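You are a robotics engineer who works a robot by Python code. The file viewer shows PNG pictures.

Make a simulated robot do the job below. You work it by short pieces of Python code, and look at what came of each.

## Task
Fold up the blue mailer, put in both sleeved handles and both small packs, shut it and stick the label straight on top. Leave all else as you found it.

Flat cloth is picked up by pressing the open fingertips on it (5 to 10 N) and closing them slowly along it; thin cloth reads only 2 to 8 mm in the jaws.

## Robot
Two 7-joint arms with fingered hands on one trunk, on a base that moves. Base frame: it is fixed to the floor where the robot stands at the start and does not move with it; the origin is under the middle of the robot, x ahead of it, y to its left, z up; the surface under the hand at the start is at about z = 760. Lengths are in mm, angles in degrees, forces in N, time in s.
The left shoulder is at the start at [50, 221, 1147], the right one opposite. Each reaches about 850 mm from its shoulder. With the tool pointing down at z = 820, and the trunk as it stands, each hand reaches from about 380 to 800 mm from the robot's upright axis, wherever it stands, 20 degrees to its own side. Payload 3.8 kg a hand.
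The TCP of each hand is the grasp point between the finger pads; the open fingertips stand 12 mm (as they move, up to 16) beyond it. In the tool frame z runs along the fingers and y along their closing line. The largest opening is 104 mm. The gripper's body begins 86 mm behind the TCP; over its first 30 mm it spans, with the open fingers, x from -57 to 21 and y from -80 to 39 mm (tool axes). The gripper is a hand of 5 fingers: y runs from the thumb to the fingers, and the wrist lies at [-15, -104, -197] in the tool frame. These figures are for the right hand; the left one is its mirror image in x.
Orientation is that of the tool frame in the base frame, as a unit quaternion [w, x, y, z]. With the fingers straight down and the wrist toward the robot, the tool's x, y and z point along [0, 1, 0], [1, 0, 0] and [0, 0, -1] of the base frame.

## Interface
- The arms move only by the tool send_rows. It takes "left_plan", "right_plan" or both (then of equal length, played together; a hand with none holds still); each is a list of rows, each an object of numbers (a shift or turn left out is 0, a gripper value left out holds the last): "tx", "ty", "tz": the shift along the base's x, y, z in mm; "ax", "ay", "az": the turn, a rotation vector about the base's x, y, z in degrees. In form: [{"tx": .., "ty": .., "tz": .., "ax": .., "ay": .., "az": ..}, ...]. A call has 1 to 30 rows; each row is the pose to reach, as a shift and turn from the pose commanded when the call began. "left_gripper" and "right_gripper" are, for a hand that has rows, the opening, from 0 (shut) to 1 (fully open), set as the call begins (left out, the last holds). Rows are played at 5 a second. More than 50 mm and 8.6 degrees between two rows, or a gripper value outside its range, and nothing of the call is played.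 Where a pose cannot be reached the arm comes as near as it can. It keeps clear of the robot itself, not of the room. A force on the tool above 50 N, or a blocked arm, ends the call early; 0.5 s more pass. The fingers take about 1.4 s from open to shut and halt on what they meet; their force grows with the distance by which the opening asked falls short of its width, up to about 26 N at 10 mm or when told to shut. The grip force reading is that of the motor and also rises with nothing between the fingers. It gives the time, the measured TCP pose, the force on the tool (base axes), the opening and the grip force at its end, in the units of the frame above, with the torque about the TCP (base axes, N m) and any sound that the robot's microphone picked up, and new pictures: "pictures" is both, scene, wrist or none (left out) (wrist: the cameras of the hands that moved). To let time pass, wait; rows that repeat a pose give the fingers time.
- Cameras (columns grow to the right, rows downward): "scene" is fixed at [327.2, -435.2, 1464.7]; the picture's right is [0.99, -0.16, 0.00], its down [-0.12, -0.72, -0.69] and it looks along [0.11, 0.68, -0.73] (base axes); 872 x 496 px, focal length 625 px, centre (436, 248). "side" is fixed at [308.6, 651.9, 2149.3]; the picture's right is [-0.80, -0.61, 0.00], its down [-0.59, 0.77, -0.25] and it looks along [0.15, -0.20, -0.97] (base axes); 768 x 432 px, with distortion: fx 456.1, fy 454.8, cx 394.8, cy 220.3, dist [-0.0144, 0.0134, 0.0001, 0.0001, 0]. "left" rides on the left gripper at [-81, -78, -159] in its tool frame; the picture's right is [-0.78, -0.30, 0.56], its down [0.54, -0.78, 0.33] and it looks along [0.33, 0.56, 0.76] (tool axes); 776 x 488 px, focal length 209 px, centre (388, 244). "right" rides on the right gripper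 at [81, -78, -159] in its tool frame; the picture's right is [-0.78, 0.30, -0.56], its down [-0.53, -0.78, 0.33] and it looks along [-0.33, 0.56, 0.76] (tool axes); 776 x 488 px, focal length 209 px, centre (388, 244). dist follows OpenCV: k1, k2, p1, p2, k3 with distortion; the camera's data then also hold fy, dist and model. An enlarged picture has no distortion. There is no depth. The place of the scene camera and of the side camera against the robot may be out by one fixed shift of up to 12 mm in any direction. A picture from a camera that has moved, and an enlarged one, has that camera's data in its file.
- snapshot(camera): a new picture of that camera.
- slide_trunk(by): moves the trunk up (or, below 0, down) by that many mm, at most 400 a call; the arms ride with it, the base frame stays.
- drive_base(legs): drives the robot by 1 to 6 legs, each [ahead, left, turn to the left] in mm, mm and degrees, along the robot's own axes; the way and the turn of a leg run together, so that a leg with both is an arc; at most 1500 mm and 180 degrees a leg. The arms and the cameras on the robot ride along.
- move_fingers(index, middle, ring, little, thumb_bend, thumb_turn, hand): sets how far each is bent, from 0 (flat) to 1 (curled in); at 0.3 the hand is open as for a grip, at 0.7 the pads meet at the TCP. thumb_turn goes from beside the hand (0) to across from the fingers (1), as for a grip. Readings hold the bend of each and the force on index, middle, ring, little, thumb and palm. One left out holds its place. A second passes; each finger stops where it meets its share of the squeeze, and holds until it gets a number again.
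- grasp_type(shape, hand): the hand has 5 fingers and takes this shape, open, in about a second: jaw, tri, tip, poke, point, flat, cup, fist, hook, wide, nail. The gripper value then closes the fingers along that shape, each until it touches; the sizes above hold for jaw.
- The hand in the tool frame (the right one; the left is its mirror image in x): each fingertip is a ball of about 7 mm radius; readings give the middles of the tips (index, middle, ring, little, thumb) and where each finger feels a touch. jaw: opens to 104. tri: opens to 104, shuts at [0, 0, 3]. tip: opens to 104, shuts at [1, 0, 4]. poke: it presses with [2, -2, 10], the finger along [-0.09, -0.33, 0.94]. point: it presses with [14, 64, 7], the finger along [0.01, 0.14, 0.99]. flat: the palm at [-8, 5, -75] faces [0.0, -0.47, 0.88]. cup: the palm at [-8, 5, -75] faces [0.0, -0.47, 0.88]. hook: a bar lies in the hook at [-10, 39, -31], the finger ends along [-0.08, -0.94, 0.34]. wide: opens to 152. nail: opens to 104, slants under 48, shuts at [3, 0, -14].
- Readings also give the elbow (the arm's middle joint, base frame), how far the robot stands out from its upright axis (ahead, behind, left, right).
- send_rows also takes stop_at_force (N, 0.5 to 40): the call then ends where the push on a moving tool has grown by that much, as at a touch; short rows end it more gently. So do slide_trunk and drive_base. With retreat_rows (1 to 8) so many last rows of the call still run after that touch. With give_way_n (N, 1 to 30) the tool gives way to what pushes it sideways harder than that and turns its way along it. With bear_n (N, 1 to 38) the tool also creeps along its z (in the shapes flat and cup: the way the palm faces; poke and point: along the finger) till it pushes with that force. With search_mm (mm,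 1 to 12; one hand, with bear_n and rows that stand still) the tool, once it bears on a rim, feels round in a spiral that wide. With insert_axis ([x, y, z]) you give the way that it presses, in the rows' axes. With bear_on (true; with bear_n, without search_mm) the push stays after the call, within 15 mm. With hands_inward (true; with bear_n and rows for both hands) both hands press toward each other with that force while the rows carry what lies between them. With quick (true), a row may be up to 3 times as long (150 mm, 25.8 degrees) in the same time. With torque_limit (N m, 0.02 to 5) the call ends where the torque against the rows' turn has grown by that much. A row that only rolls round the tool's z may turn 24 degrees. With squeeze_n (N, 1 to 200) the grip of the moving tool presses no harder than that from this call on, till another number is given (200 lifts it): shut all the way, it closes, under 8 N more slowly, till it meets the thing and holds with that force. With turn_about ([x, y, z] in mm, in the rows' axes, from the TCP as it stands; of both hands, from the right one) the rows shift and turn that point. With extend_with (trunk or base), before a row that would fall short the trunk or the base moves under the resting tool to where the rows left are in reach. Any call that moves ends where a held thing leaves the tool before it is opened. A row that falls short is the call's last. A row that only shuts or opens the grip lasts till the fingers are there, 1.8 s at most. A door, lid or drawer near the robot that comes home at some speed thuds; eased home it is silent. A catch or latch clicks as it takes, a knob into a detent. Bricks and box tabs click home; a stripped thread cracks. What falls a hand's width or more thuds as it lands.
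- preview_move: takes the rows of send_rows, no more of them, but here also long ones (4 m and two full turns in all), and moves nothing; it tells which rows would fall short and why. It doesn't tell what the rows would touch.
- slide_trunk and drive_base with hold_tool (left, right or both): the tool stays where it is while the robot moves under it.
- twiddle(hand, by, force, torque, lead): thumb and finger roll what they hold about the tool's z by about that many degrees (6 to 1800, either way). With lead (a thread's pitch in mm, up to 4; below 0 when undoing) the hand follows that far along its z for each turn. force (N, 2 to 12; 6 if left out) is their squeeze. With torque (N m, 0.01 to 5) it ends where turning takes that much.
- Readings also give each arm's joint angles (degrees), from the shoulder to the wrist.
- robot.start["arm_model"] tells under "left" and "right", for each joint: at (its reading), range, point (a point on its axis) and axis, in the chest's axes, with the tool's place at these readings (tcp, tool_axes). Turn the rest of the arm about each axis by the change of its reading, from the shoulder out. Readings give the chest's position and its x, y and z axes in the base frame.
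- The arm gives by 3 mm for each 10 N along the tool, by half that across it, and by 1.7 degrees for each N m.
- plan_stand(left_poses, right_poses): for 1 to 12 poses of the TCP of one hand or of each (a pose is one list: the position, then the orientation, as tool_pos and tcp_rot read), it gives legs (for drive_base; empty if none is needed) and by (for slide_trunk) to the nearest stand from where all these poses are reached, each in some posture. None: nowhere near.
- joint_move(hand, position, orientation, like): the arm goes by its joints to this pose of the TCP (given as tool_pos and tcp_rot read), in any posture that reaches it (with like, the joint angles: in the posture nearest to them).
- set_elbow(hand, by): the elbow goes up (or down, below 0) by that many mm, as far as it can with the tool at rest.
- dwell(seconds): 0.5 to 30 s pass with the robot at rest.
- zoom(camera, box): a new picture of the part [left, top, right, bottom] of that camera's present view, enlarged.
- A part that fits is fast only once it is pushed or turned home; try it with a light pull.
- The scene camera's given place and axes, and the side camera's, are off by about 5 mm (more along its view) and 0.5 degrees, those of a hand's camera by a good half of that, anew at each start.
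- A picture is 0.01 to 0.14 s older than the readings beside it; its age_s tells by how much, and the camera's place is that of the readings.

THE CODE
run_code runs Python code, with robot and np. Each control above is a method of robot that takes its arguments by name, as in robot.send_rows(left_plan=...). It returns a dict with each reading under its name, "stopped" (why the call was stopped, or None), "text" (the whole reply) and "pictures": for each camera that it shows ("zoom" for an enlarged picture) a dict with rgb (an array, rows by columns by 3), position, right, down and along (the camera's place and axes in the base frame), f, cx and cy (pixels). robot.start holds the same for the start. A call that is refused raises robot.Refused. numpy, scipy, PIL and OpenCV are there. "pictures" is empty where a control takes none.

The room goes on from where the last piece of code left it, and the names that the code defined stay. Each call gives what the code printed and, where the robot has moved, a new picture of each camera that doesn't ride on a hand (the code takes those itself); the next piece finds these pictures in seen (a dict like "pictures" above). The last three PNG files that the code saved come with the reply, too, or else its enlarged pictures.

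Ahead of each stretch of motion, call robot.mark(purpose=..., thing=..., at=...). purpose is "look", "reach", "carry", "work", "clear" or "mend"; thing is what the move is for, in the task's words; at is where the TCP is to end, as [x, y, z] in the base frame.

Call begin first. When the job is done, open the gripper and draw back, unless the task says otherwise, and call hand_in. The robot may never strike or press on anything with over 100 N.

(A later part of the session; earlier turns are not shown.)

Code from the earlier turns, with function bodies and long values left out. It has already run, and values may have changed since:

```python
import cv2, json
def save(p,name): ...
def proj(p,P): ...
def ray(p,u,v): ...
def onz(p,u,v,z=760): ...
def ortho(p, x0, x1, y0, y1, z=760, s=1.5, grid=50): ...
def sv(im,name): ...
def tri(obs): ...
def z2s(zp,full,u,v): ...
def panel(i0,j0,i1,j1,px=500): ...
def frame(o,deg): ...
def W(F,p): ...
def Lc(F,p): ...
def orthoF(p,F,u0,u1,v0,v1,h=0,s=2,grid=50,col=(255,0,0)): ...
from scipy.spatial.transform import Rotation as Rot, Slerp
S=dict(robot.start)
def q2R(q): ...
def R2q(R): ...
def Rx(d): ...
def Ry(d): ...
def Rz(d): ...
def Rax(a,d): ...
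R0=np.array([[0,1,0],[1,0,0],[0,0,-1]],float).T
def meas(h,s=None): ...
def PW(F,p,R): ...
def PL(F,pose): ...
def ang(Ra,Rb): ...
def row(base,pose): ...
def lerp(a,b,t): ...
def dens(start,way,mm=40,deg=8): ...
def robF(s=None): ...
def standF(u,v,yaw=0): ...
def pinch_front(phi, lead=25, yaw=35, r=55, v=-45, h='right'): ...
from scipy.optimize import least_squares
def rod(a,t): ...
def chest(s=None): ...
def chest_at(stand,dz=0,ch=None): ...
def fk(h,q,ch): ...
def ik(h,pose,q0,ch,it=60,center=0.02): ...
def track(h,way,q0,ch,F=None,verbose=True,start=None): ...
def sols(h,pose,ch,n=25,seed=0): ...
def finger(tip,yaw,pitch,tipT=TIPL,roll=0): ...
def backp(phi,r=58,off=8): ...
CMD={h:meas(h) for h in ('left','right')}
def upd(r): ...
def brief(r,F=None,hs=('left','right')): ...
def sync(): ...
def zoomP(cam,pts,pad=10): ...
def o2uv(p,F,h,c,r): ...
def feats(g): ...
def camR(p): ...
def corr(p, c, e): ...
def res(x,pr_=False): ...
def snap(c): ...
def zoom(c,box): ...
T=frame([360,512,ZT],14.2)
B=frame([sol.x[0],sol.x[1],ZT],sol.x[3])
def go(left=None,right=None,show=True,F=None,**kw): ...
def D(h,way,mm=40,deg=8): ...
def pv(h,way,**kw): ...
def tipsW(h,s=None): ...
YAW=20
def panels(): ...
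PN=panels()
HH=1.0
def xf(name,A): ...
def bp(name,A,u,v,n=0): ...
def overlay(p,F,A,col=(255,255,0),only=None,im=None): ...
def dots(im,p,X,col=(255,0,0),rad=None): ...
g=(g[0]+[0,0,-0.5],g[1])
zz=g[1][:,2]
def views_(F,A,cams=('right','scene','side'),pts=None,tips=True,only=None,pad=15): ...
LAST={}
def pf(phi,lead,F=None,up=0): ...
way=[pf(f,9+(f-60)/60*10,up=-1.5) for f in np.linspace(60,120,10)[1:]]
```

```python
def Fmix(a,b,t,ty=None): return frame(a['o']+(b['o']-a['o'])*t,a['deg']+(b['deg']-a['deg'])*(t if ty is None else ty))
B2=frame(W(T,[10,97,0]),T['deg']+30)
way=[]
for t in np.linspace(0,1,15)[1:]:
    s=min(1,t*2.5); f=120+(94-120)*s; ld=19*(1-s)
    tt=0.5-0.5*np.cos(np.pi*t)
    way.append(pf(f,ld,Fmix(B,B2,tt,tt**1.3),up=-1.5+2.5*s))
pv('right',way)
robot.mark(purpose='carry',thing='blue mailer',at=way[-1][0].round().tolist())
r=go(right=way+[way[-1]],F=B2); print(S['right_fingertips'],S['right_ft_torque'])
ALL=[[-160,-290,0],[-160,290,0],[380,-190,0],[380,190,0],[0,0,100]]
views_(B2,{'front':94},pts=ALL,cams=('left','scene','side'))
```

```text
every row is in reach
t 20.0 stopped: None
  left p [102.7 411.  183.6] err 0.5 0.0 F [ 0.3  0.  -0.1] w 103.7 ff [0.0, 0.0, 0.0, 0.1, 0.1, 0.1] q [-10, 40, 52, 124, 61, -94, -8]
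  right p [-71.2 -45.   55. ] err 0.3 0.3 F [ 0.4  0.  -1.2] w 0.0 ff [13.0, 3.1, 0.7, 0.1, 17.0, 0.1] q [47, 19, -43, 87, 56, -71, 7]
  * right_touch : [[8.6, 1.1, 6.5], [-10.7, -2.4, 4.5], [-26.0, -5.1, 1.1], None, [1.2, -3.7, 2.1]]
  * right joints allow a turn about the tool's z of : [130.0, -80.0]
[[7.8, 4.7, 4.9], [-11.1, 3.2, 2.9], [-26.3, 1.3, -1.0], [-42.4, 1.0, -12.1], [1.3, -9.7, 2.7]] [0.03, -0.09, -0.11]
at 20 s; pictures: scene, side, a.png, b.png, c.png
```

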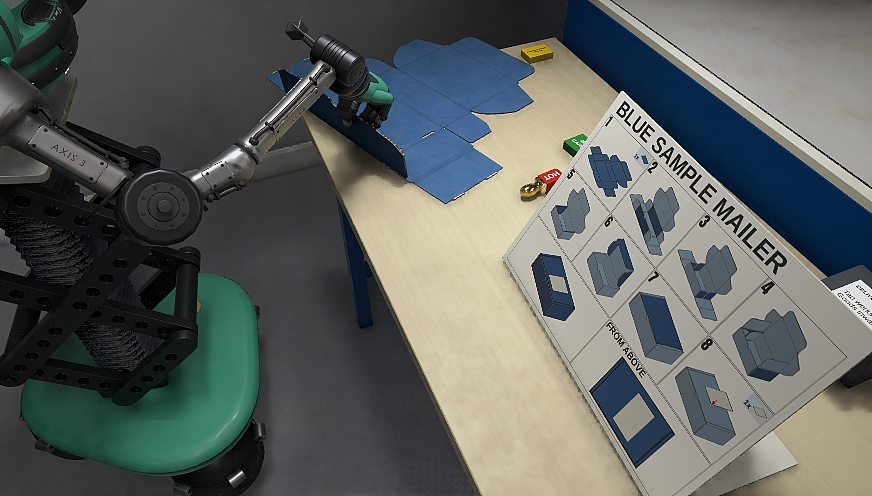

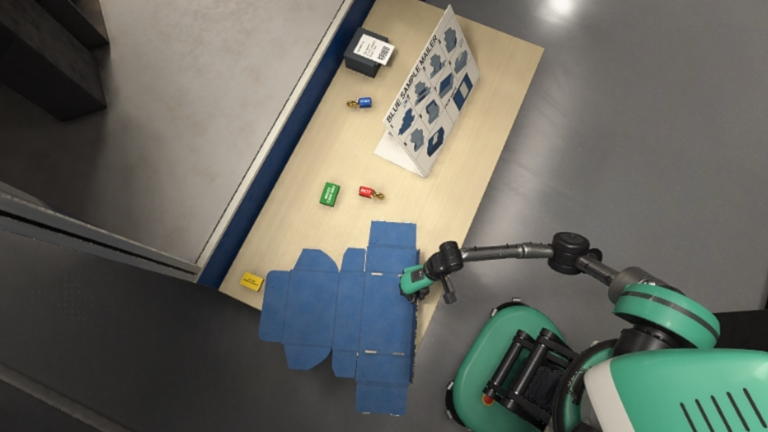

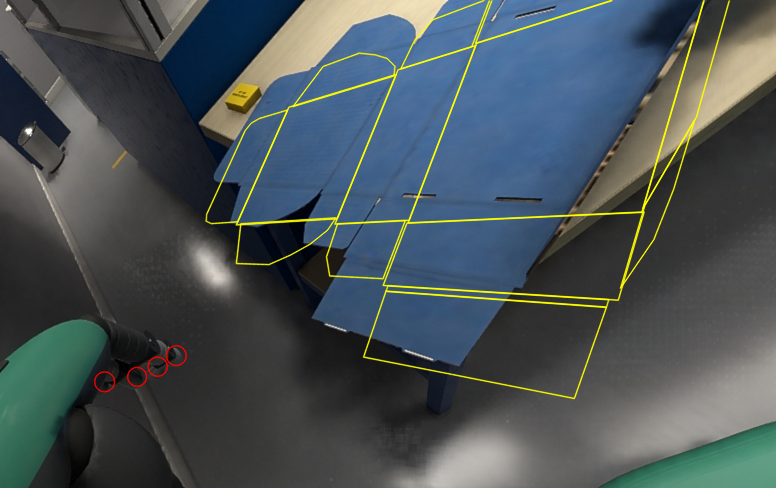

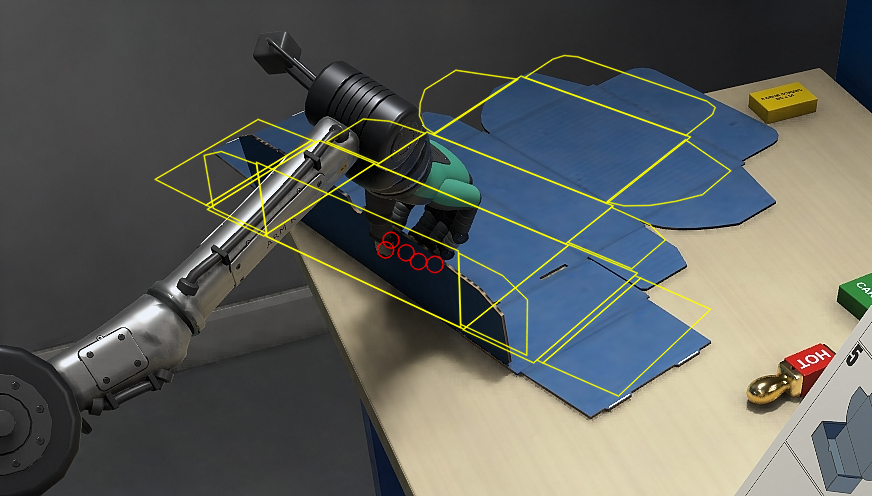

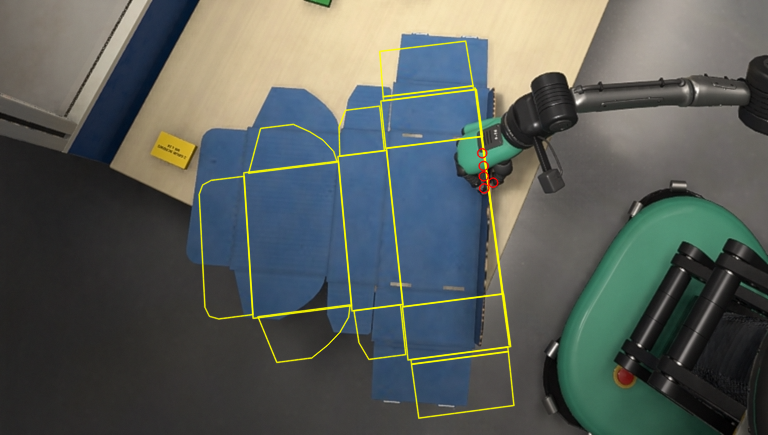

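```python
from scipy.ndimage import map_coordinates, gaussian_filter
from matplotlib.path import Path as MP
```

```text
Traceback (most recent call last):
  File "code22", line 3, in <module>
    from matplotlib.path import Path as MP
ModuleNotFoundError: No module named 'matplotlib'
at 20 s; pictures: none, as the robot has not moved
```

```python
from scipy.ndimage import map_coordinates, gaussian_filter
def inpoly(poly,pts):
    poly=np.array(poly,float); x,y=pts[:,0],pts[:,1]; c=np.zeros(len(pts),bool)
    for (x1,y1),(x2,y2) in zip(poly,np.roll(poly,-1,0)):
        if y1!=y2: c^=((y1>y)!=(y2>y))&(x<(x2-x1)*(y-y1)/(y2-y1)+x1)
    return c
SM=[]
for nm,(par,pt,axs,poly) in PN.items():
    poly=np.array(poly,float); cen=poly.mean(0)
    for a,b in zip(poly,np.roll(poly,-1,0)):
        Ln=np.linalg.norm(b-a)
        if Ln<12: continue
        t=(b-a)/Ln
        for s in np.arange(5,Ln-4,7): SM.append((nm,a+t*s,t))
SMn=np.array([s[0] for s in SM]); SMp=np.array([[*s[1],HH] for s in SM]); SMt=np.array([[*s[2],0] for s in SM])
def fullF(F,tilt=(0,0)):
    G=dict(F); G['R']=Rz(F['deg'])@Ry(tilt[0])@Rx(tilt[1]); return G
def spts(F,A):
    X=np.zeros_like(SMp); Tn=X.copy()
    for nm in PN:
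        R,t=xf(nm,A); m=SMn==nm; X[m]=SMp[m]@R.T+t; Tn[m]=SMt[m]@R.T
    return W(F,X),Tn@F['R'].T
def modelmask(p,F,A):
    m=np.zeros(p['rgb'].shape[:2],np.uint8)
    for nm,(par,pt,axs,poly) in PN.items():
        uv,zz=proj(p,W(F,[bp(nm,A,*q) for q in poly]))
        if (zz>20).all(): cv2.fillPoly(m,[((uv-.5)*16).astype(np.int32)],1,cv2.LINE_8,4)
    return m
def bluemap(p):
    f=gaussian_filter(p['rgb'].astype(float),(0.7,0.7,0)); return (f[...,2]-f[...,0])/(f.sum(2)/3+25), (f[...,2]-f[...,1])/(f.sum(2)/3+25)
def fitbox(ims,F,A,free=(),pose=('x','y','yaw'),ranges=(25,14,8,5,3),verbose=True):
    A=dict(A); names=list(pose)+list(free)
    st=dict(x=F['o'][0],y=F['o'][1],z=F['o'][2],yaw=F['deg'],p=0,r=0); st.update({k:A.get(k,0) for k in free})
    def mk(x):
        d=dict(st); d.update(zip(names,x)); G=fullF(frame([d['x'],d['y'],d['z']],d['yaw']),(d['p'],d['r'])); a=dict(A); a.update({k:d[k] for k in free}); return G,a
    x=np.array([st[k] for k in names],float); bm=[bluemap(p) for p in ims]
    for rg in ranges:
        G,a=mk(x); X,Tn=spts(G,a); cons=[]
        for p,(b1,b2) in zip(ims,bm):
            m=modelmask(p,G,a); uv,zz=proj(p,X); uv2,_=proj(p,X+Tn); t=uv2-uv; t/=np.linalg.norm(t,axis=1)[:,None]+1e-9; n=np.stack([-t[:,1],t[:,0]],1)
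            sc_=p['f']/np.maximum(zz,1); Hh,Ww=m.shape
            ok=(zz>40)&(uv[:,0]>3)&(uv[:,0]<Ww-3)&(uv[:,1]>3)&(uv[:,1]<Hh-3)
            def smp(im,q,o=1): return map_coordinates(im,[q[...,1]-.5,q[...,0]-.5],order=o,mode='nearest')
            ip=smp(m,uv+n*3,0); im_=smp(m,uv-n*3,0); ok&=ip!=im_; n[ip>im_]*=-1
            ok&=smp(m,uv+n*(6*sc_)[:,None],0)==0
            ss=np.linspace(-rg-3,rg+3,int(4*(rg+3))+1); q=uv[:,None]+n[:,None]*(ss[None,:]*sc_[:,None])[...,None]
            pr_=np.where(smp(b2,q)>0.03,smp(b1,q),np.minimum(smp(b1,q),0.1)); idx=[];tg=[]
            for i in np.where(ok)[0]:
                bl=pr_[i]>0.22; c=np.where(bl[:-1]&~bl[1:])[0]
                c=[k for k in c if k>=4 and k<len(ss)-5 and bl[k-4:k].all() and not bl[k+1:k+5].any()]
                if not c: continue
                k=min(c,key=lambda k:abs(ss[k])); idx.append(i); tg.append(uv[i]+n[i]*sc_[i]*(ss[k]+0.25))
            if idx: cons.append((p,np.array(idx),np.array(tg),n[idx],sc_[idx]))
        xp=x.copy()
        def rs(x):
            X,_=spts(*mk(x)); return np.concatenate([((proj(p,X[i])[0]-tg)*n).sum(1)/s for p,i,tg,n,s in cons]+[(x-xp)*0.02])
        so=least_squares(rs,x,loss='cauchy',f_scale=max(0.7,rg/6),diff_step=None); x=so.x
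    G,a=mk(x); e=so.fun[:-len(x)]
    if verbose: print('fit T',Lc(T,G['o']).round(1),'yaw',round(G['deg']-T['deg'],1),{k:round(float(v),1) for k,v in zip(names,x) if k not in('x','y','yaw')},'n',len(e),'med',np.median(np.abs(e)).round(2),'inl',(np.abs(e)<1.2).mean().round(2))
    return G,a
def show(F,A,cams=None,only=None,tips=True):
    for i,c in enumerate(cams or list(LAST)[:3]):
        z=LAST[c]; im=overlay(z,F,A,only=only)
        if tips:
            for h in ('left','right'): dots(im,z,tipsW(h),rad=7)
        sv(im,'abc'[i]+'.png')
pv_=W(B2,[-76.5,-45,0]); G0=frame(pv_-Rz(B2['deg']-10)@np.array([-76.5,-45,0]),B2['deg']-10)
G,A=fitbox([LAST[c] for c in ('left','scene','side')],G0,{'front':94},free=['front'],pose=('x','y','yaw','z','p','r'))
show(G,A,('left','scene','side'))
```

```text
fit T [30.4 90.8  1.9] yaw 19.2 {'z': 763.9, 'p': 0.1, 'r': 0.0, 'front': 85.6} n 731 med 0.7 inl 0.72
at 20 s; pictures: a.png, b.png, c.png
```

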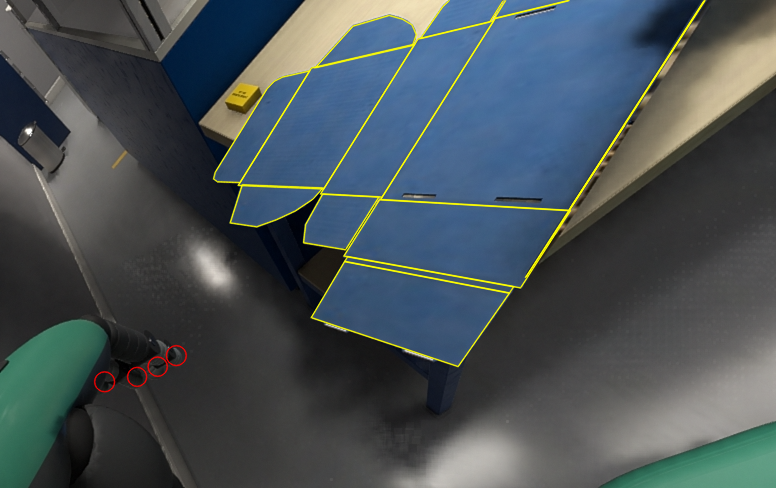

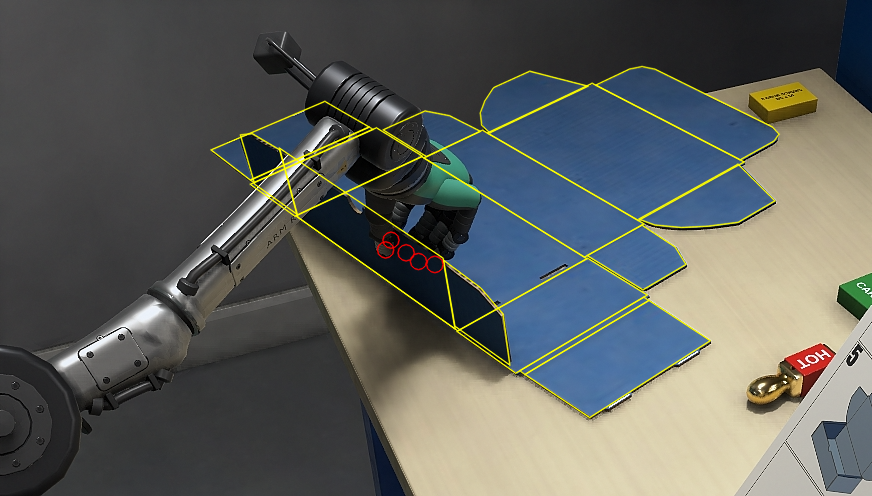

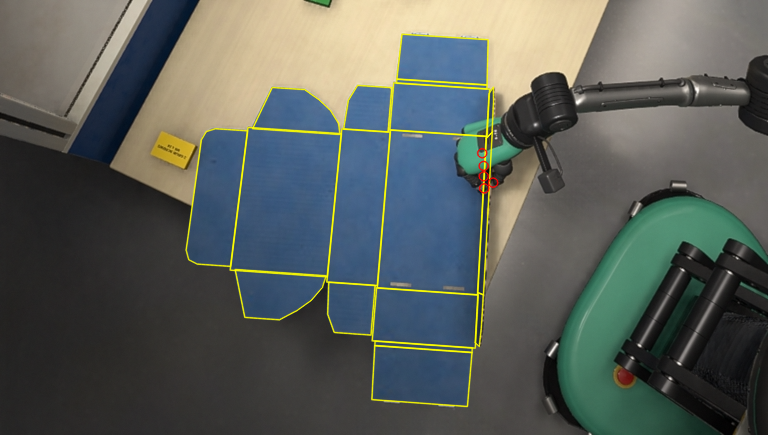

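```python
p0,Rr=CMD['right']
tgt=(p0+T['R']@np.array([-10,16,-1.5]),Rz(9)@Rr)
way=[lerp(CMD['right'],tgt,t) for t in (0.2,0.5,0.8,1)]
r=go(right=way+[tgt],F=T); print(S['right_ft_torque'])
robot.mark(purpose='clear',thing='front wall of the blue mailer',at=tgt[0].round().tolist())
r=go(right=[tgt],right_gripper=0.6,F=T); print(S['right_ft_torque'])
def look(F,A,free=(),pose=('x','y','yaw'),cams=('left','scene','side'),pts=None,ranges=(25,14,8,5,3),disp=True,fitcams=None):
    for c in cams: LAST[c]=zoomP(c,W(F,pts if pts is not None else ALL),15)
    G,A=fitbox([LAST[c] for c in (fitcams or cams)],F,A,free,pose,ranges)
    if disp: show(G,A,cams[:3])
    return G,A
G0=frame(G['o']+T['R']@np.array([-14,26,-2]),G['deg']+8)
G,A=look(G0,{'front':80},['front'])
```

```text
t 21.5 stopped: None
  left p [-106.6  504.2  183.6] err 0.5 0.0 F [-0.5  0.1  0.3] w 103.7 ff [0.0, 0.1, 0.0, 0.1, 0.0, 0.0] q [-10, 40, 52, 124, 61, -94, -8]
  right p [-38.2  38.   53.6] err 1.0 0.3 F [-0.5 -0.8  0. ] w 0.0 ff [15.1, 2.7, 0.4, 0.1, 18.4, 0.0] q [49, 17, -44, 84, 60, -73, -1]
  * right_touch : [[7.4, 1.2, 6.1], [-10.0, -1.1, 4.2], [-26.5, -5.8, 1.1], None, [-0.8, -5.2, 1.5]]
  * right joints allow a turn about the tool's z of : [140.0, -70.0]
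[0.1, -0.08, -0.16]
t 23.2 stopped: None
  left p [-106.5  504.3  183.6] err 0.5 0.0 F [ 0.1 -1.2 -1. ] w 103.7 ff [0.1, 0.0, 0.0, 0.0, 0.0, 0.1] q [-10, 40, 52, 124, 61, -94, -8]
  right p [-38.5  38.3  53.3] err 0.9 0.2 F [-0.2  0.1 -0.1] w 61.6 ff [0.0, 0.0, 0.0, 0.0, 0.1, 0.0] q [49, 17, -44, 84, 60, -73, -2]
  * left_mean force : [-0.36, -0.03, -0.02]
  * right_mean force : [-0.16, -0.12, -0.02]
  * right joints allow a turn about the tool's z of : [140.0, -70.0]
[-0.01, -0.03, 0.02]
fit T [ 2.100e+01  1.197e+02 -1.000e-01] yaw 29.3 {'front': 60.3} n 686 med 0.74 inl 0.72
at 23 s; pictures: scene, side, a.png, b.png, c.png
```

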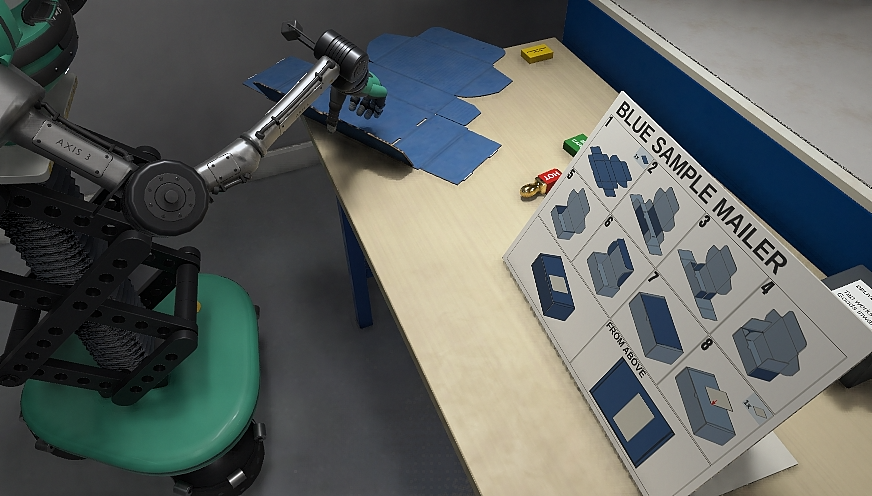

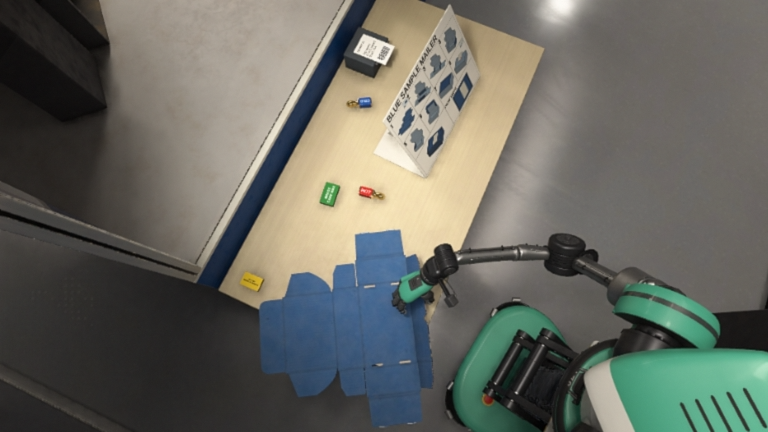

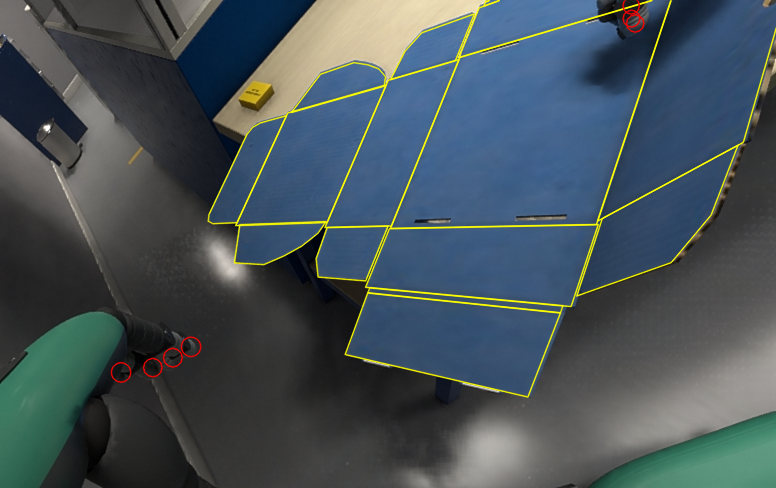

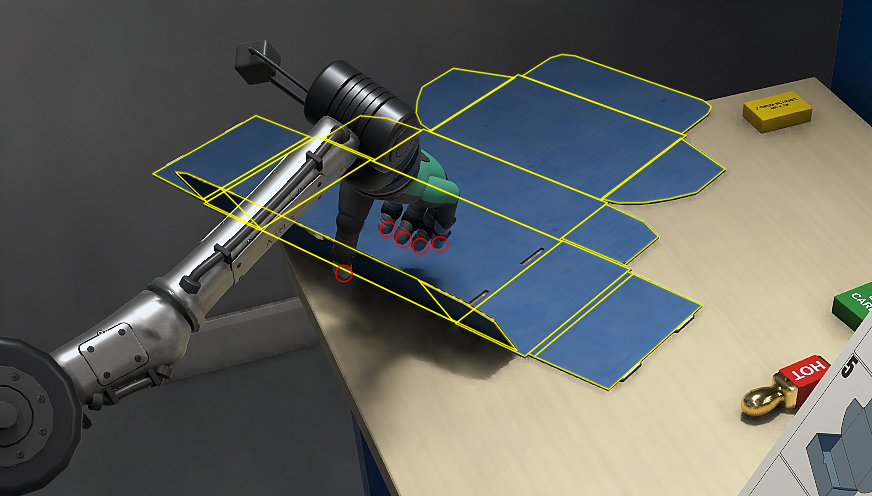

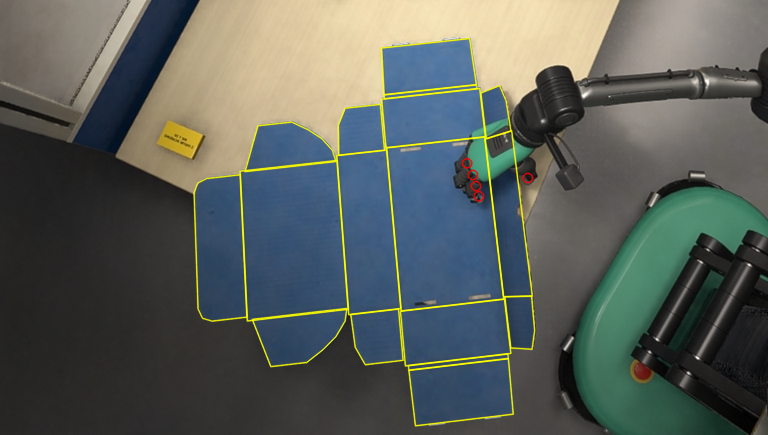

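```python
robot.mark(purpose='reach',thing='floor of the blue mailer',at=W(G,[35,110,40]).round().tolist())
r=upd(robot.grasp_type(shape='point',hand='left')); print(S['left_bend'],S['left_fingertips'])
r=upd(robot.move_fingers(index=0.0,hand='left')); print(S['left_bend'],S['left_fingertips'],S['left_shape']); brief(r)
G,A=look(G,A,['front'],disp=False,ranges=(5,3))
p,R=meas('left'); hp=p+np.array([[-70,-60,-130],[70,120,20],[-70,120,-130],[70,-60,20],[-70,120,20]])@R.T
z=zoomP('right',hp,5); sv(dots(z['rgb'].copy(),z,tipsW('left'),rad=7),'a.png')
z=snap('left'); sv(dots(z['rgb'].copy(),z,tipsW('left'),rad=7),'b.png')
```

```text
[0.28, 0.99, 0.98, 0.96, 1.0, 0.64] [[-14.2, 62.2, 0.2], [9.1, -7.3, -56.1], [24.5, -9.8, -60.2], [38.3, -9.8, -60.7], [-18.2, 33.2, -27.1]]
[0.07, 1.0, 1.0, 0.99, 0.98, 0.87] [[-10.7, 86.5, -14.1], [9.1, -7.3, -56.2], [25.4, -8.9, -62.8], [37.3, -9.7, -64.9], [-18.0, 30.7, -27.1]] fingers
t 26.1 stopped: None
  left p [-106.5  504.3  183.6] err 0.5 0.0 F [-0.6 -0.7 -0.7] w 43.1 ff [0.0, 0.0, 0.1, 0.0, 0.0, 0.0] q [-10, 40, 52, 124, 61, -94, -8]
  right p [-38.5  38.3  53.3] err 0.9 0.2 F [-0.3 -0.   0.2] w 61.8 ff [0.0, 0.0, 0.0, 0.1, 0.1, 0.0] q [49, 17, -44, 84, 60, -73, -2]
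  * left_mean force : [0.16, -0.14, 0.16]
  * right_mean force : [0.04, 0.09, -0.03]
fit T [ 2.100e+01  1.197e+02 -1.000e-01] yaw 29.3 {'front': 60.2} n 689 med 0.74 inl 0.7
Traceback (most recent call last):
  File "code25", line 7, in <module>
    z=zoomP('right',hp,5); sv(dots(z['rgb'].copy(),z,tipsW('left'),rad=7),'a.png')
  File "code12", line 7, in zoomP
    return zoom(cam,b)
  File "code15", line 4, in zoom
    def zoom(c,box): return corr(robot.zoom(camera=c,box=[int(round(b)) for b in box])['pictures']['zoom'],c,ECAM[c])
                                 ~~~~~~~~~~^^^^^^^^^^^^^^^^^^^^^^^^^^^^^^^^^^^^^^^^^^^
Refused: -86 is not a number from 0 to 488
at 26 s; pictures: scene, side, 102_zoom.png, 104_zoom.png, 106_zoom.png
```

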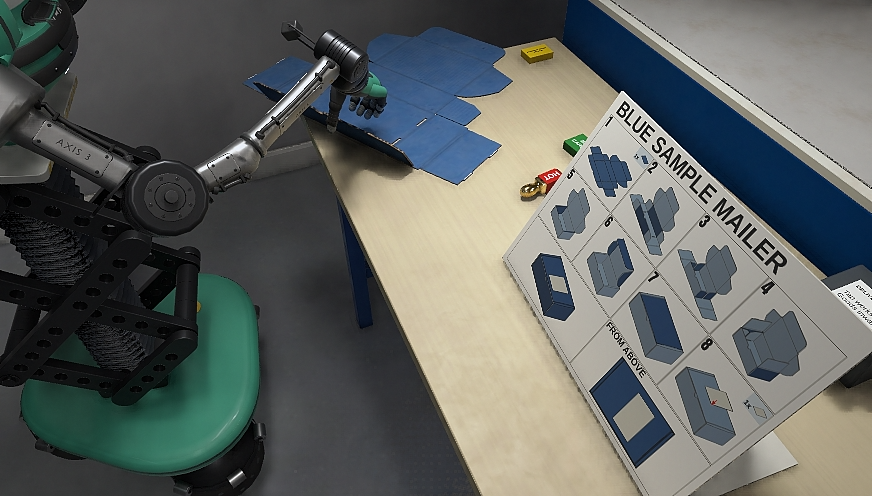

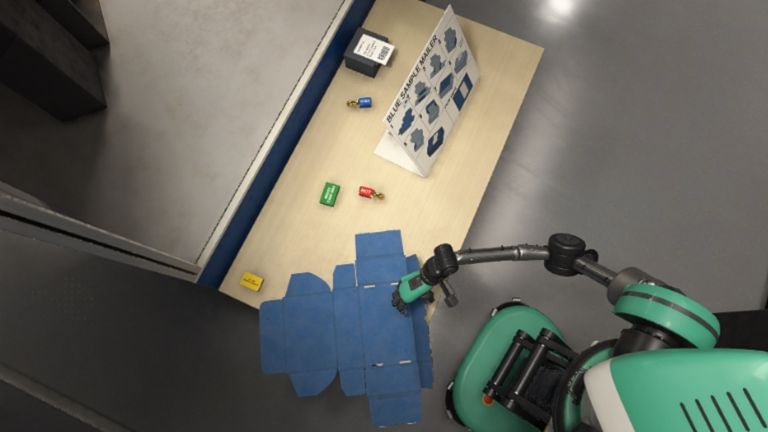

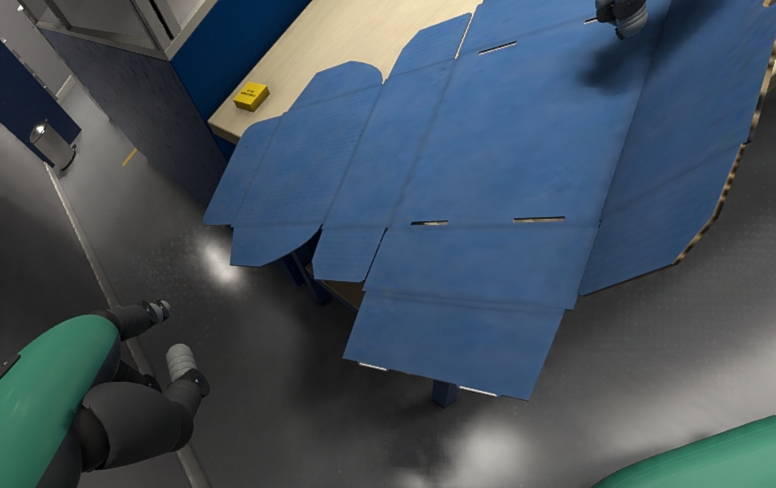

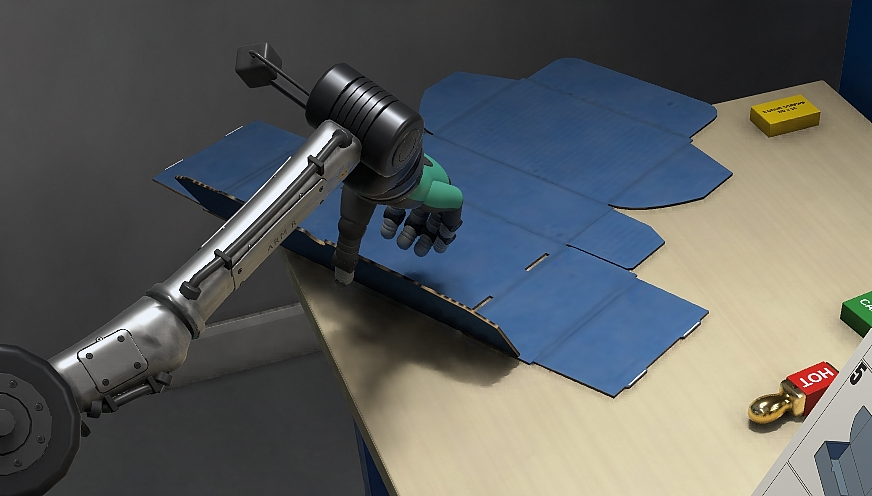

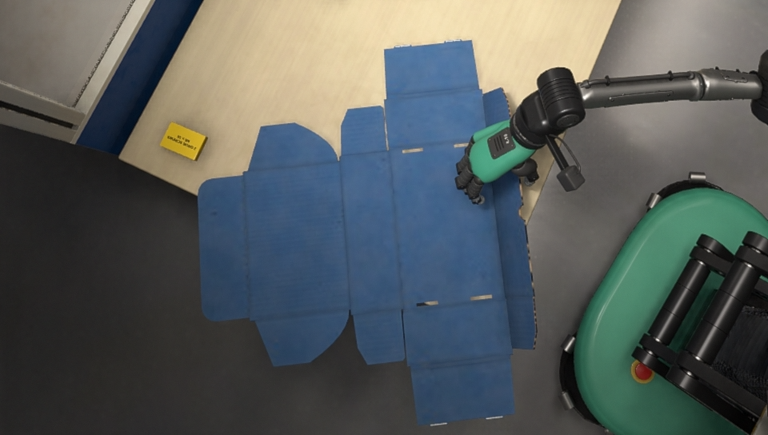

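```python
def zoomP(cam,pts,pad=10):
    p=snap(cam); uv,zz=proj(p,pts); Hh,Ww=p['rgb'].shape[:2]; uv=uv[zz>20]
    if len(uv)==0: return p
    b=[np.clip(uv[:,0].min()-pad,0,Ww-40),np.clip(uv[:,1].min()-pad,0,Hh-40),np.clip(uv[:,0].max()+pad,40,Ww),np.clip(uv[:,1].max()+pad,40,Hh)]
    return zoom(cam,b)
TIPL=np.array([-10,93,-20.])
def fing(F,tip,yaw,pitch,tipT=None,roll=0):
    R=Rz(yaw)@Ry(pitch)@Rx(roll)@Ry(-28)@R0
    return PW(F,np.array(tip,float)-R@(TIPL if tipT is None else tipT),R)
def spline(start,way,mm=40,deg=8,n=None):
    # smooth path through the poses, at an even pace
    from scipy.interpolate import PchipInterpolator
    ps=[start]+list(way); s=[0]
    for a,b in zip(ps,ps[1:]): s.append(s[-1]+max(np.linalg.norm(b[0]-a[0])/mm,ang(a[1],b[1])/deg,1e-3))
    s=np.array(s); pi=PchipInterpolator(s,np.array([p[0] for p in ps])); sl=Slerp(s,Rot.from_matrix([p[1] for p in ps]))
    n=n or max(1,int(np.ceil(s[-1])))
    while True:
        ts=np.minimum(np.linspace(0,s[-1],n+1)[1:],s[-1]); out=[(pi(t),sl(t).as_matrix()) for t in ts]
        if max(np.linalg.norm(b[0]-a[0]) for a,b in zip([start]+out,out))<49: return out
        n+=1
def SP(h,way,mm=38,deg=8,n=None): return spline(CMD[h],way,mm,deg,n)
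way=SP('left',[fing(G,[38,140,110],-70,42),fing(G,[35,45,22],-85,50)])
pv('left',way)
r=go(left=way,F=G); print(S['left_fingertips'],S['left_bend'])
TIPL=np.array(S['left_fingertips'][0])
r=go(left=[fing(G,[35,45,12],-85,50),fing(G,[35,45,3],-85,50)],stop_at_force=6,F=G); print(Lc(G,tipsW('left')[0]).round(1),S['left_fingertips'][0])
G,A=look(G,A,['front'],ranges=(5,3),cams=('right','scene','side'))
```

```text
every row is in reach
t 28.4 stopped: None
  left p [ 36.5 139.9  37.4] err 1.2 0.2 F [-0.1  0.5  0.2] w 52.5 ff [0.0, 0.1, 0.0, 0.1, 0.0, 0.0] q [38, 41, -27, 96, 54, -90, -19]
  right p [-91.6 -42.2  53.2] err 1.2 0.2 F [-0.5  0.1  0.7] w 62.1 ff [0.0, 0.1, 0.0, 0.0, 0.0, 0.0] q [49, 17, -44, 84, 60, -73, -2]
  * left joints allow a turn about the tool's z of : [100.0, -90.0]
[[-11.4, 98.4, -26.5], [9.1, -7.3, -56.2], [25.4, -8.9, -62.8], [37.3, -9.7, -64.9], [-18.0, 30.7, -27.1]] [0.0, 1.0, 1.0, 0.99, 0.98, 0.87]
t 29.9 stopped: None
  left p [ 37.8 145.6  15.3] err 1.2 0.5 F [0.5 1.3 2. ] w 54.5 ff [2.3, 0.0, 0.0, 0.1, 0.0, 0.0] q [35, 41, -27, 95, 54, -87, -21]
  right p [-92.  -42.   54.3] err 0.8 0.2 F [0.8 0.5 0.1] w 62.1 ff [0.0, 0.1, 0.1, 0.0, 0.0, 0.1] q [49, 17, -44, 84, 60, -73, -2]
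  * left_touch : [[-11.7, 102.4, -24.3], None, None, None, None]
  * left joints allow a turn about the tool's z of : [100.0, -160.0]
[35.3 41.7  5.7] [-11.6, 99.6, -29.0]
fit T [ 2.180e+01  1.189e+02 -1.000e-01] yaw 29.3 {'front': 60.8} n 688 med 0.74 inl 0.62
at 30 s; pictures: scene, side, a.png, b.png, c.png
```

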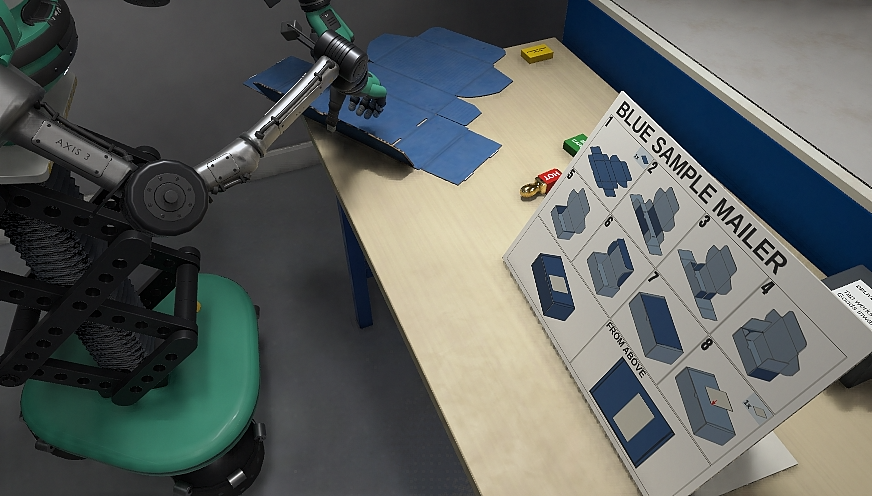

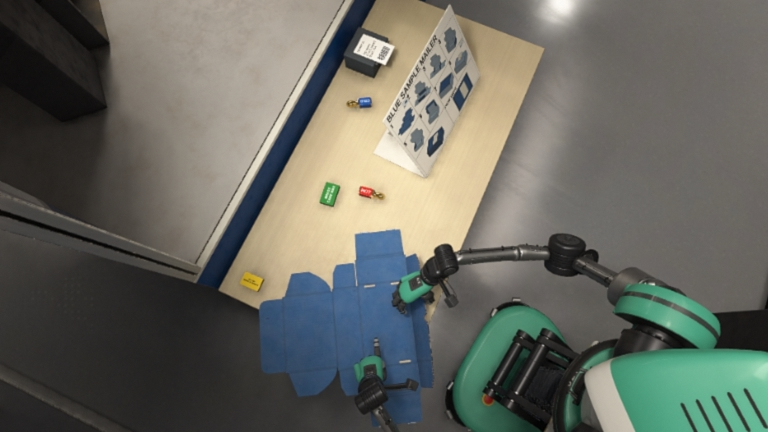

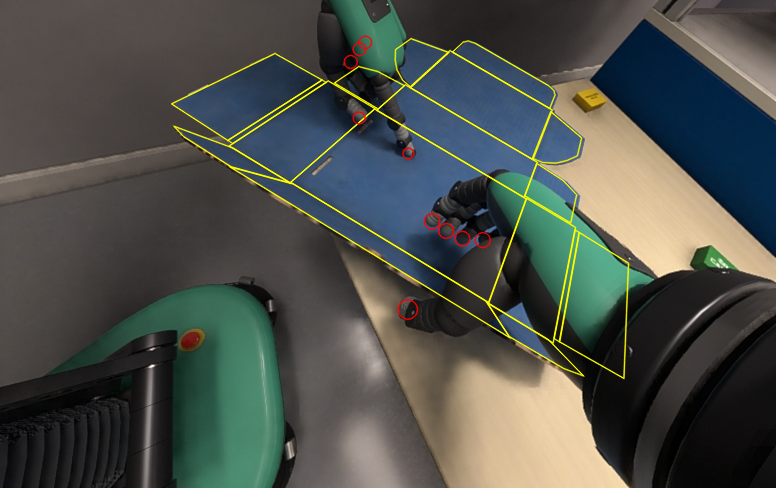

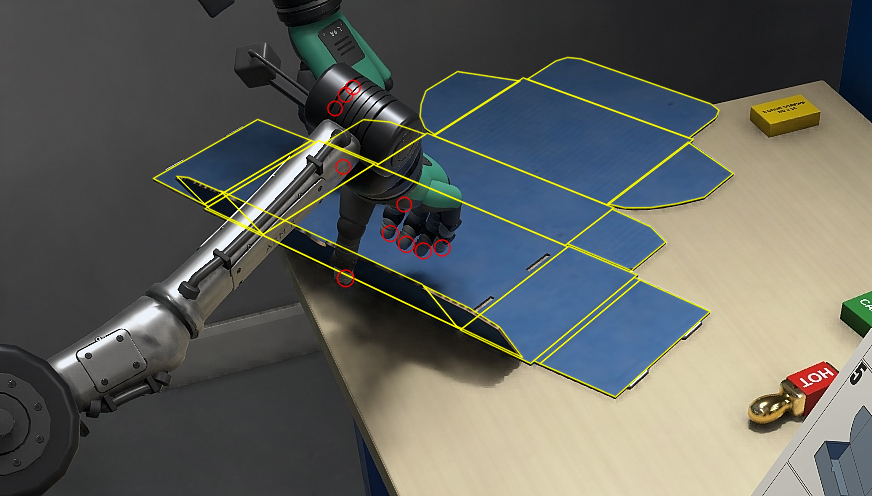

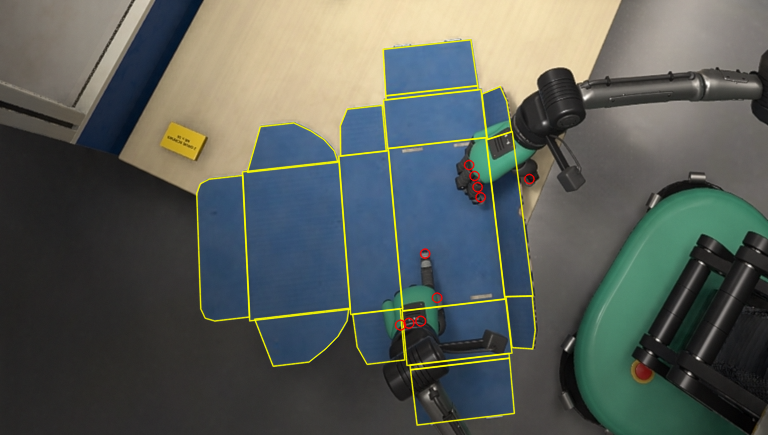

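```python
print(Lc(G,tipsW('left')).round(1)); print(Lc(G,tipsW('right')).round(1))
TH=np.array(S['right_fingertips'][4])
def thumbF(F,phi,pitch,tilt=10,yaw=0,v=-35,r=56,off=7.5):
    a=np.radians(phi); tip=np.array([-76.5-r*np.cos(a)-off*np.sin(a),v,0+r*np.sin(a)-off*np.cos(a)])
    R=Rz(yaw)@Ry(pitch)@Rz(tilt)@Ry(-90)@R0
    return PW(F,tip-R@TH,R)
way=[thumbF(G,62,88,17,8,v=-46,r=62,off=12),thumbF(G,75,82,14,6,v=-42,r=58),thumbF(G,90,78,12,4,v=-40),thumbF(G,110,75,10,2),thumbF(G,130,73),thumbF(G,150,71)]
wr=SP('right',way,12,6); pv('right',wr)
lp=(CMD['left'][0]-[0,0,6.5],CMD['left'][1])
robot.mark(purpose='work',thing='front wall of the blue mailer',at=wr[-1][0].round().tolist())
wr=[CMD['right']]+wr+[wr[-1]]*2
r=go(left=[lp]*len(wr),right=wr,F=G); print(S['right_ft_torque'],S['right_fingertips'][4])
G,A=look(G,{'front':150},['front'],ranges=(14,8,5,3),cams=('left','scene','side'))
```

```text
[[ 35.1  42.7   5.7]
 [ 47.9 133.7  70.2]
 [ 64.2 134.2  76.9]
 [ 76.  135.2  79.2]
 [ 23.  106.7  29.2]]
[[ -56.3  -28.4   50.1]
 [ -53.8  -43.9   43.9]
 [ -51.1  -60.9   42.5]
 [ -44.7  -77.3   48.6]
 [-131.1  -46.6   53.8]]
every row is in reach
t 32.8 stopped: None
  left p [ 37.6 147.4  14.8] err 6.0 2.2 F [ 3.1  4.3 10.5] w 51.3 ff [10.3, 0.1, 0.0, 0.0, 0.0, 0.0] q [34, 42, -26, 96, 54, -85, -21]
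  right p [ -0.4 -35.2  55.8] err 7.0 0.5 F [-7.9 -1.7  7.4] w 64.2 ff [0.1, 0.1, 0.1, 0.0, 11.1, 0.1] q [44, 10, -45, 82, 39, -46, 3]
  * left_mean force : [0.32, 3.13, 11.21]
  * left_touch : [[-12.7, 98.0, -21.3], None, None, None, None]
  * right_mean force : [-3.85, -6.53, 7.79]
  * right_touch : [None, None, None, None, [-4.8, -44.6, 9.6]]
  * left joints allow a turn about the tool's z of : [100.0, -140.0]
  * right joints allow a turn about the tool's z of : [70.0, -80.0]
[-0.37, 0.35, 0.07] [0.3, -41.2, 2.7]
fit T [ 2.41e+01  1.27e+02 -1.00e-01] yaw 31.5 {'front': 44.3} n 636 med 0.74 inl 0.73
at 33 s; pictures: scene, side, a.png, b.png, c.png
```

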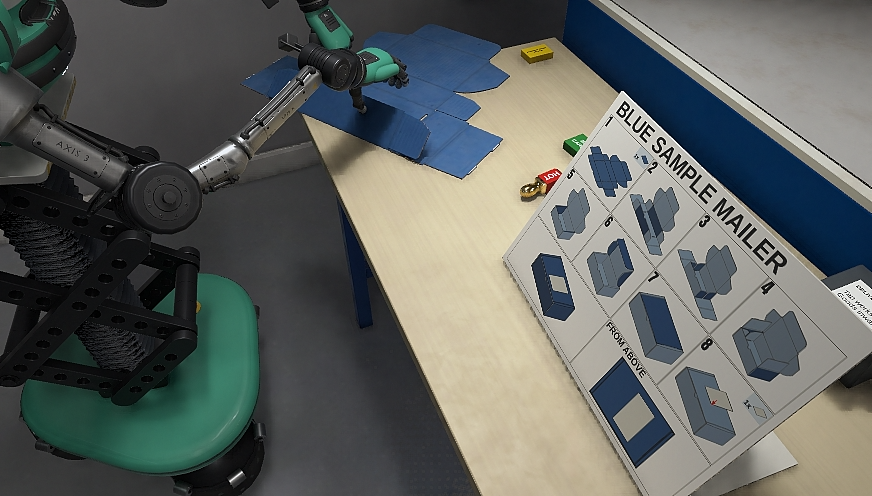

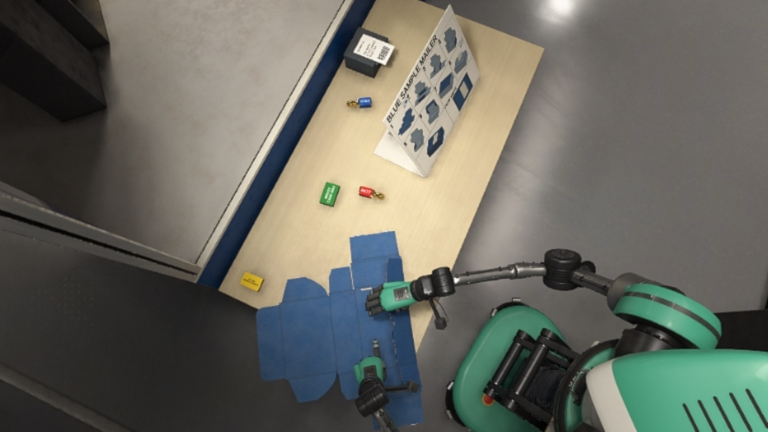

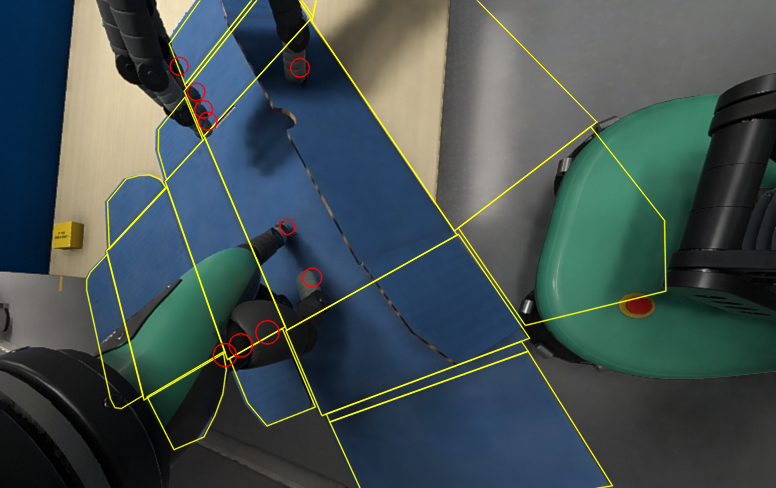

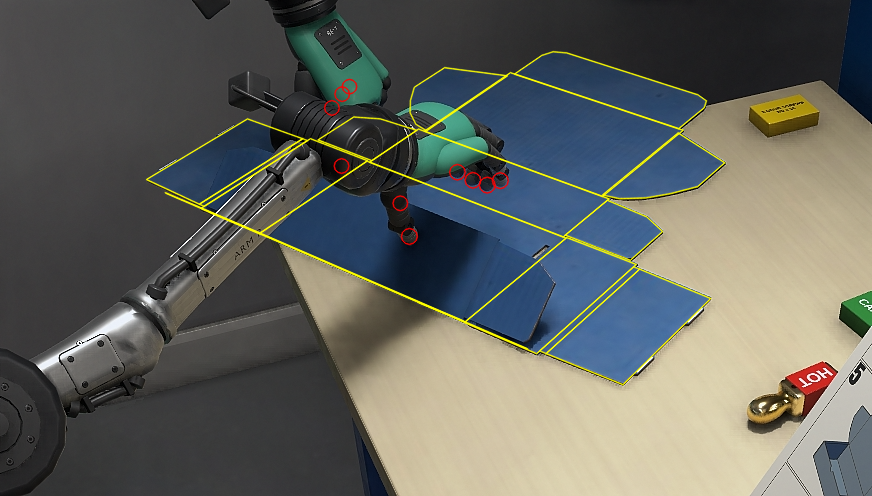

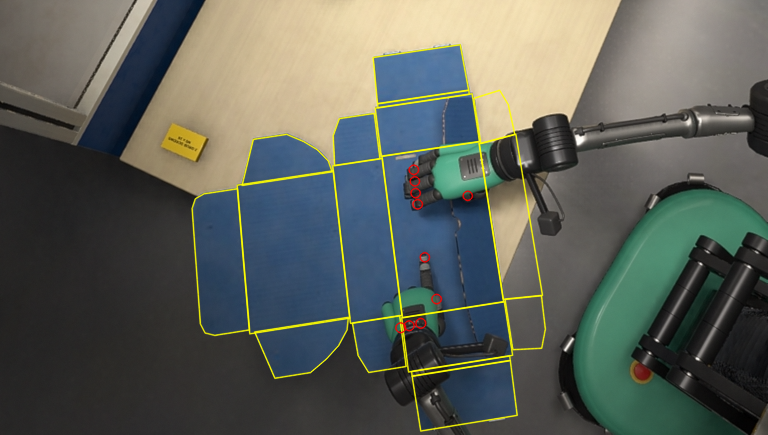

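```python
def angle_from(p,F,A,name,uvflat,px,lo=-30,hi=185):
    best=[]
    for a in np.arange(lo,hi,0.5):
        AA=dict(A); AA[name]=a
        if len(np.shape(uvflat))==1: pts=[bp(name,AA,*uvflat)]
        else: pts=[bp(name,AA,*q) for q in np.linspace(uvflat[0],uvflat[1],200)]
        uv,_=proj(p,W(F,pts)); best.append((np.linalg.norm(uv-px,axis=1).min(),a))
    return [round(float(v),1) for v in min(best)]
print(angle_from(LAST['scene'],G,A,'front',(-153,-117.6),(500,242),100),angle_from(LAST['left'],G,A,'front',(-153,117.6),(362,263),100),angle_from(LAST['side'],G,A,'front',[(-153,117.6),(-153,0)],(461,270),100))
print(Lc(G,tipsW('right')).round(1))
A={'front':138}; show(G,A,('left','scene','side'))
```

```text
[1.5, 141.5] [1.1, 138.0] [0.2, 137.5]
[[ 28.7 -36.1  65.3]
 [ 29.6 -52.8  62.3]
 [ 28.4 -69.9  63.9]
 [ 27.2 -85.7  74.4]
 [-46.2 -38.8  40.1]]
at 33 s; pictures: a.png, b.png, c.png
```

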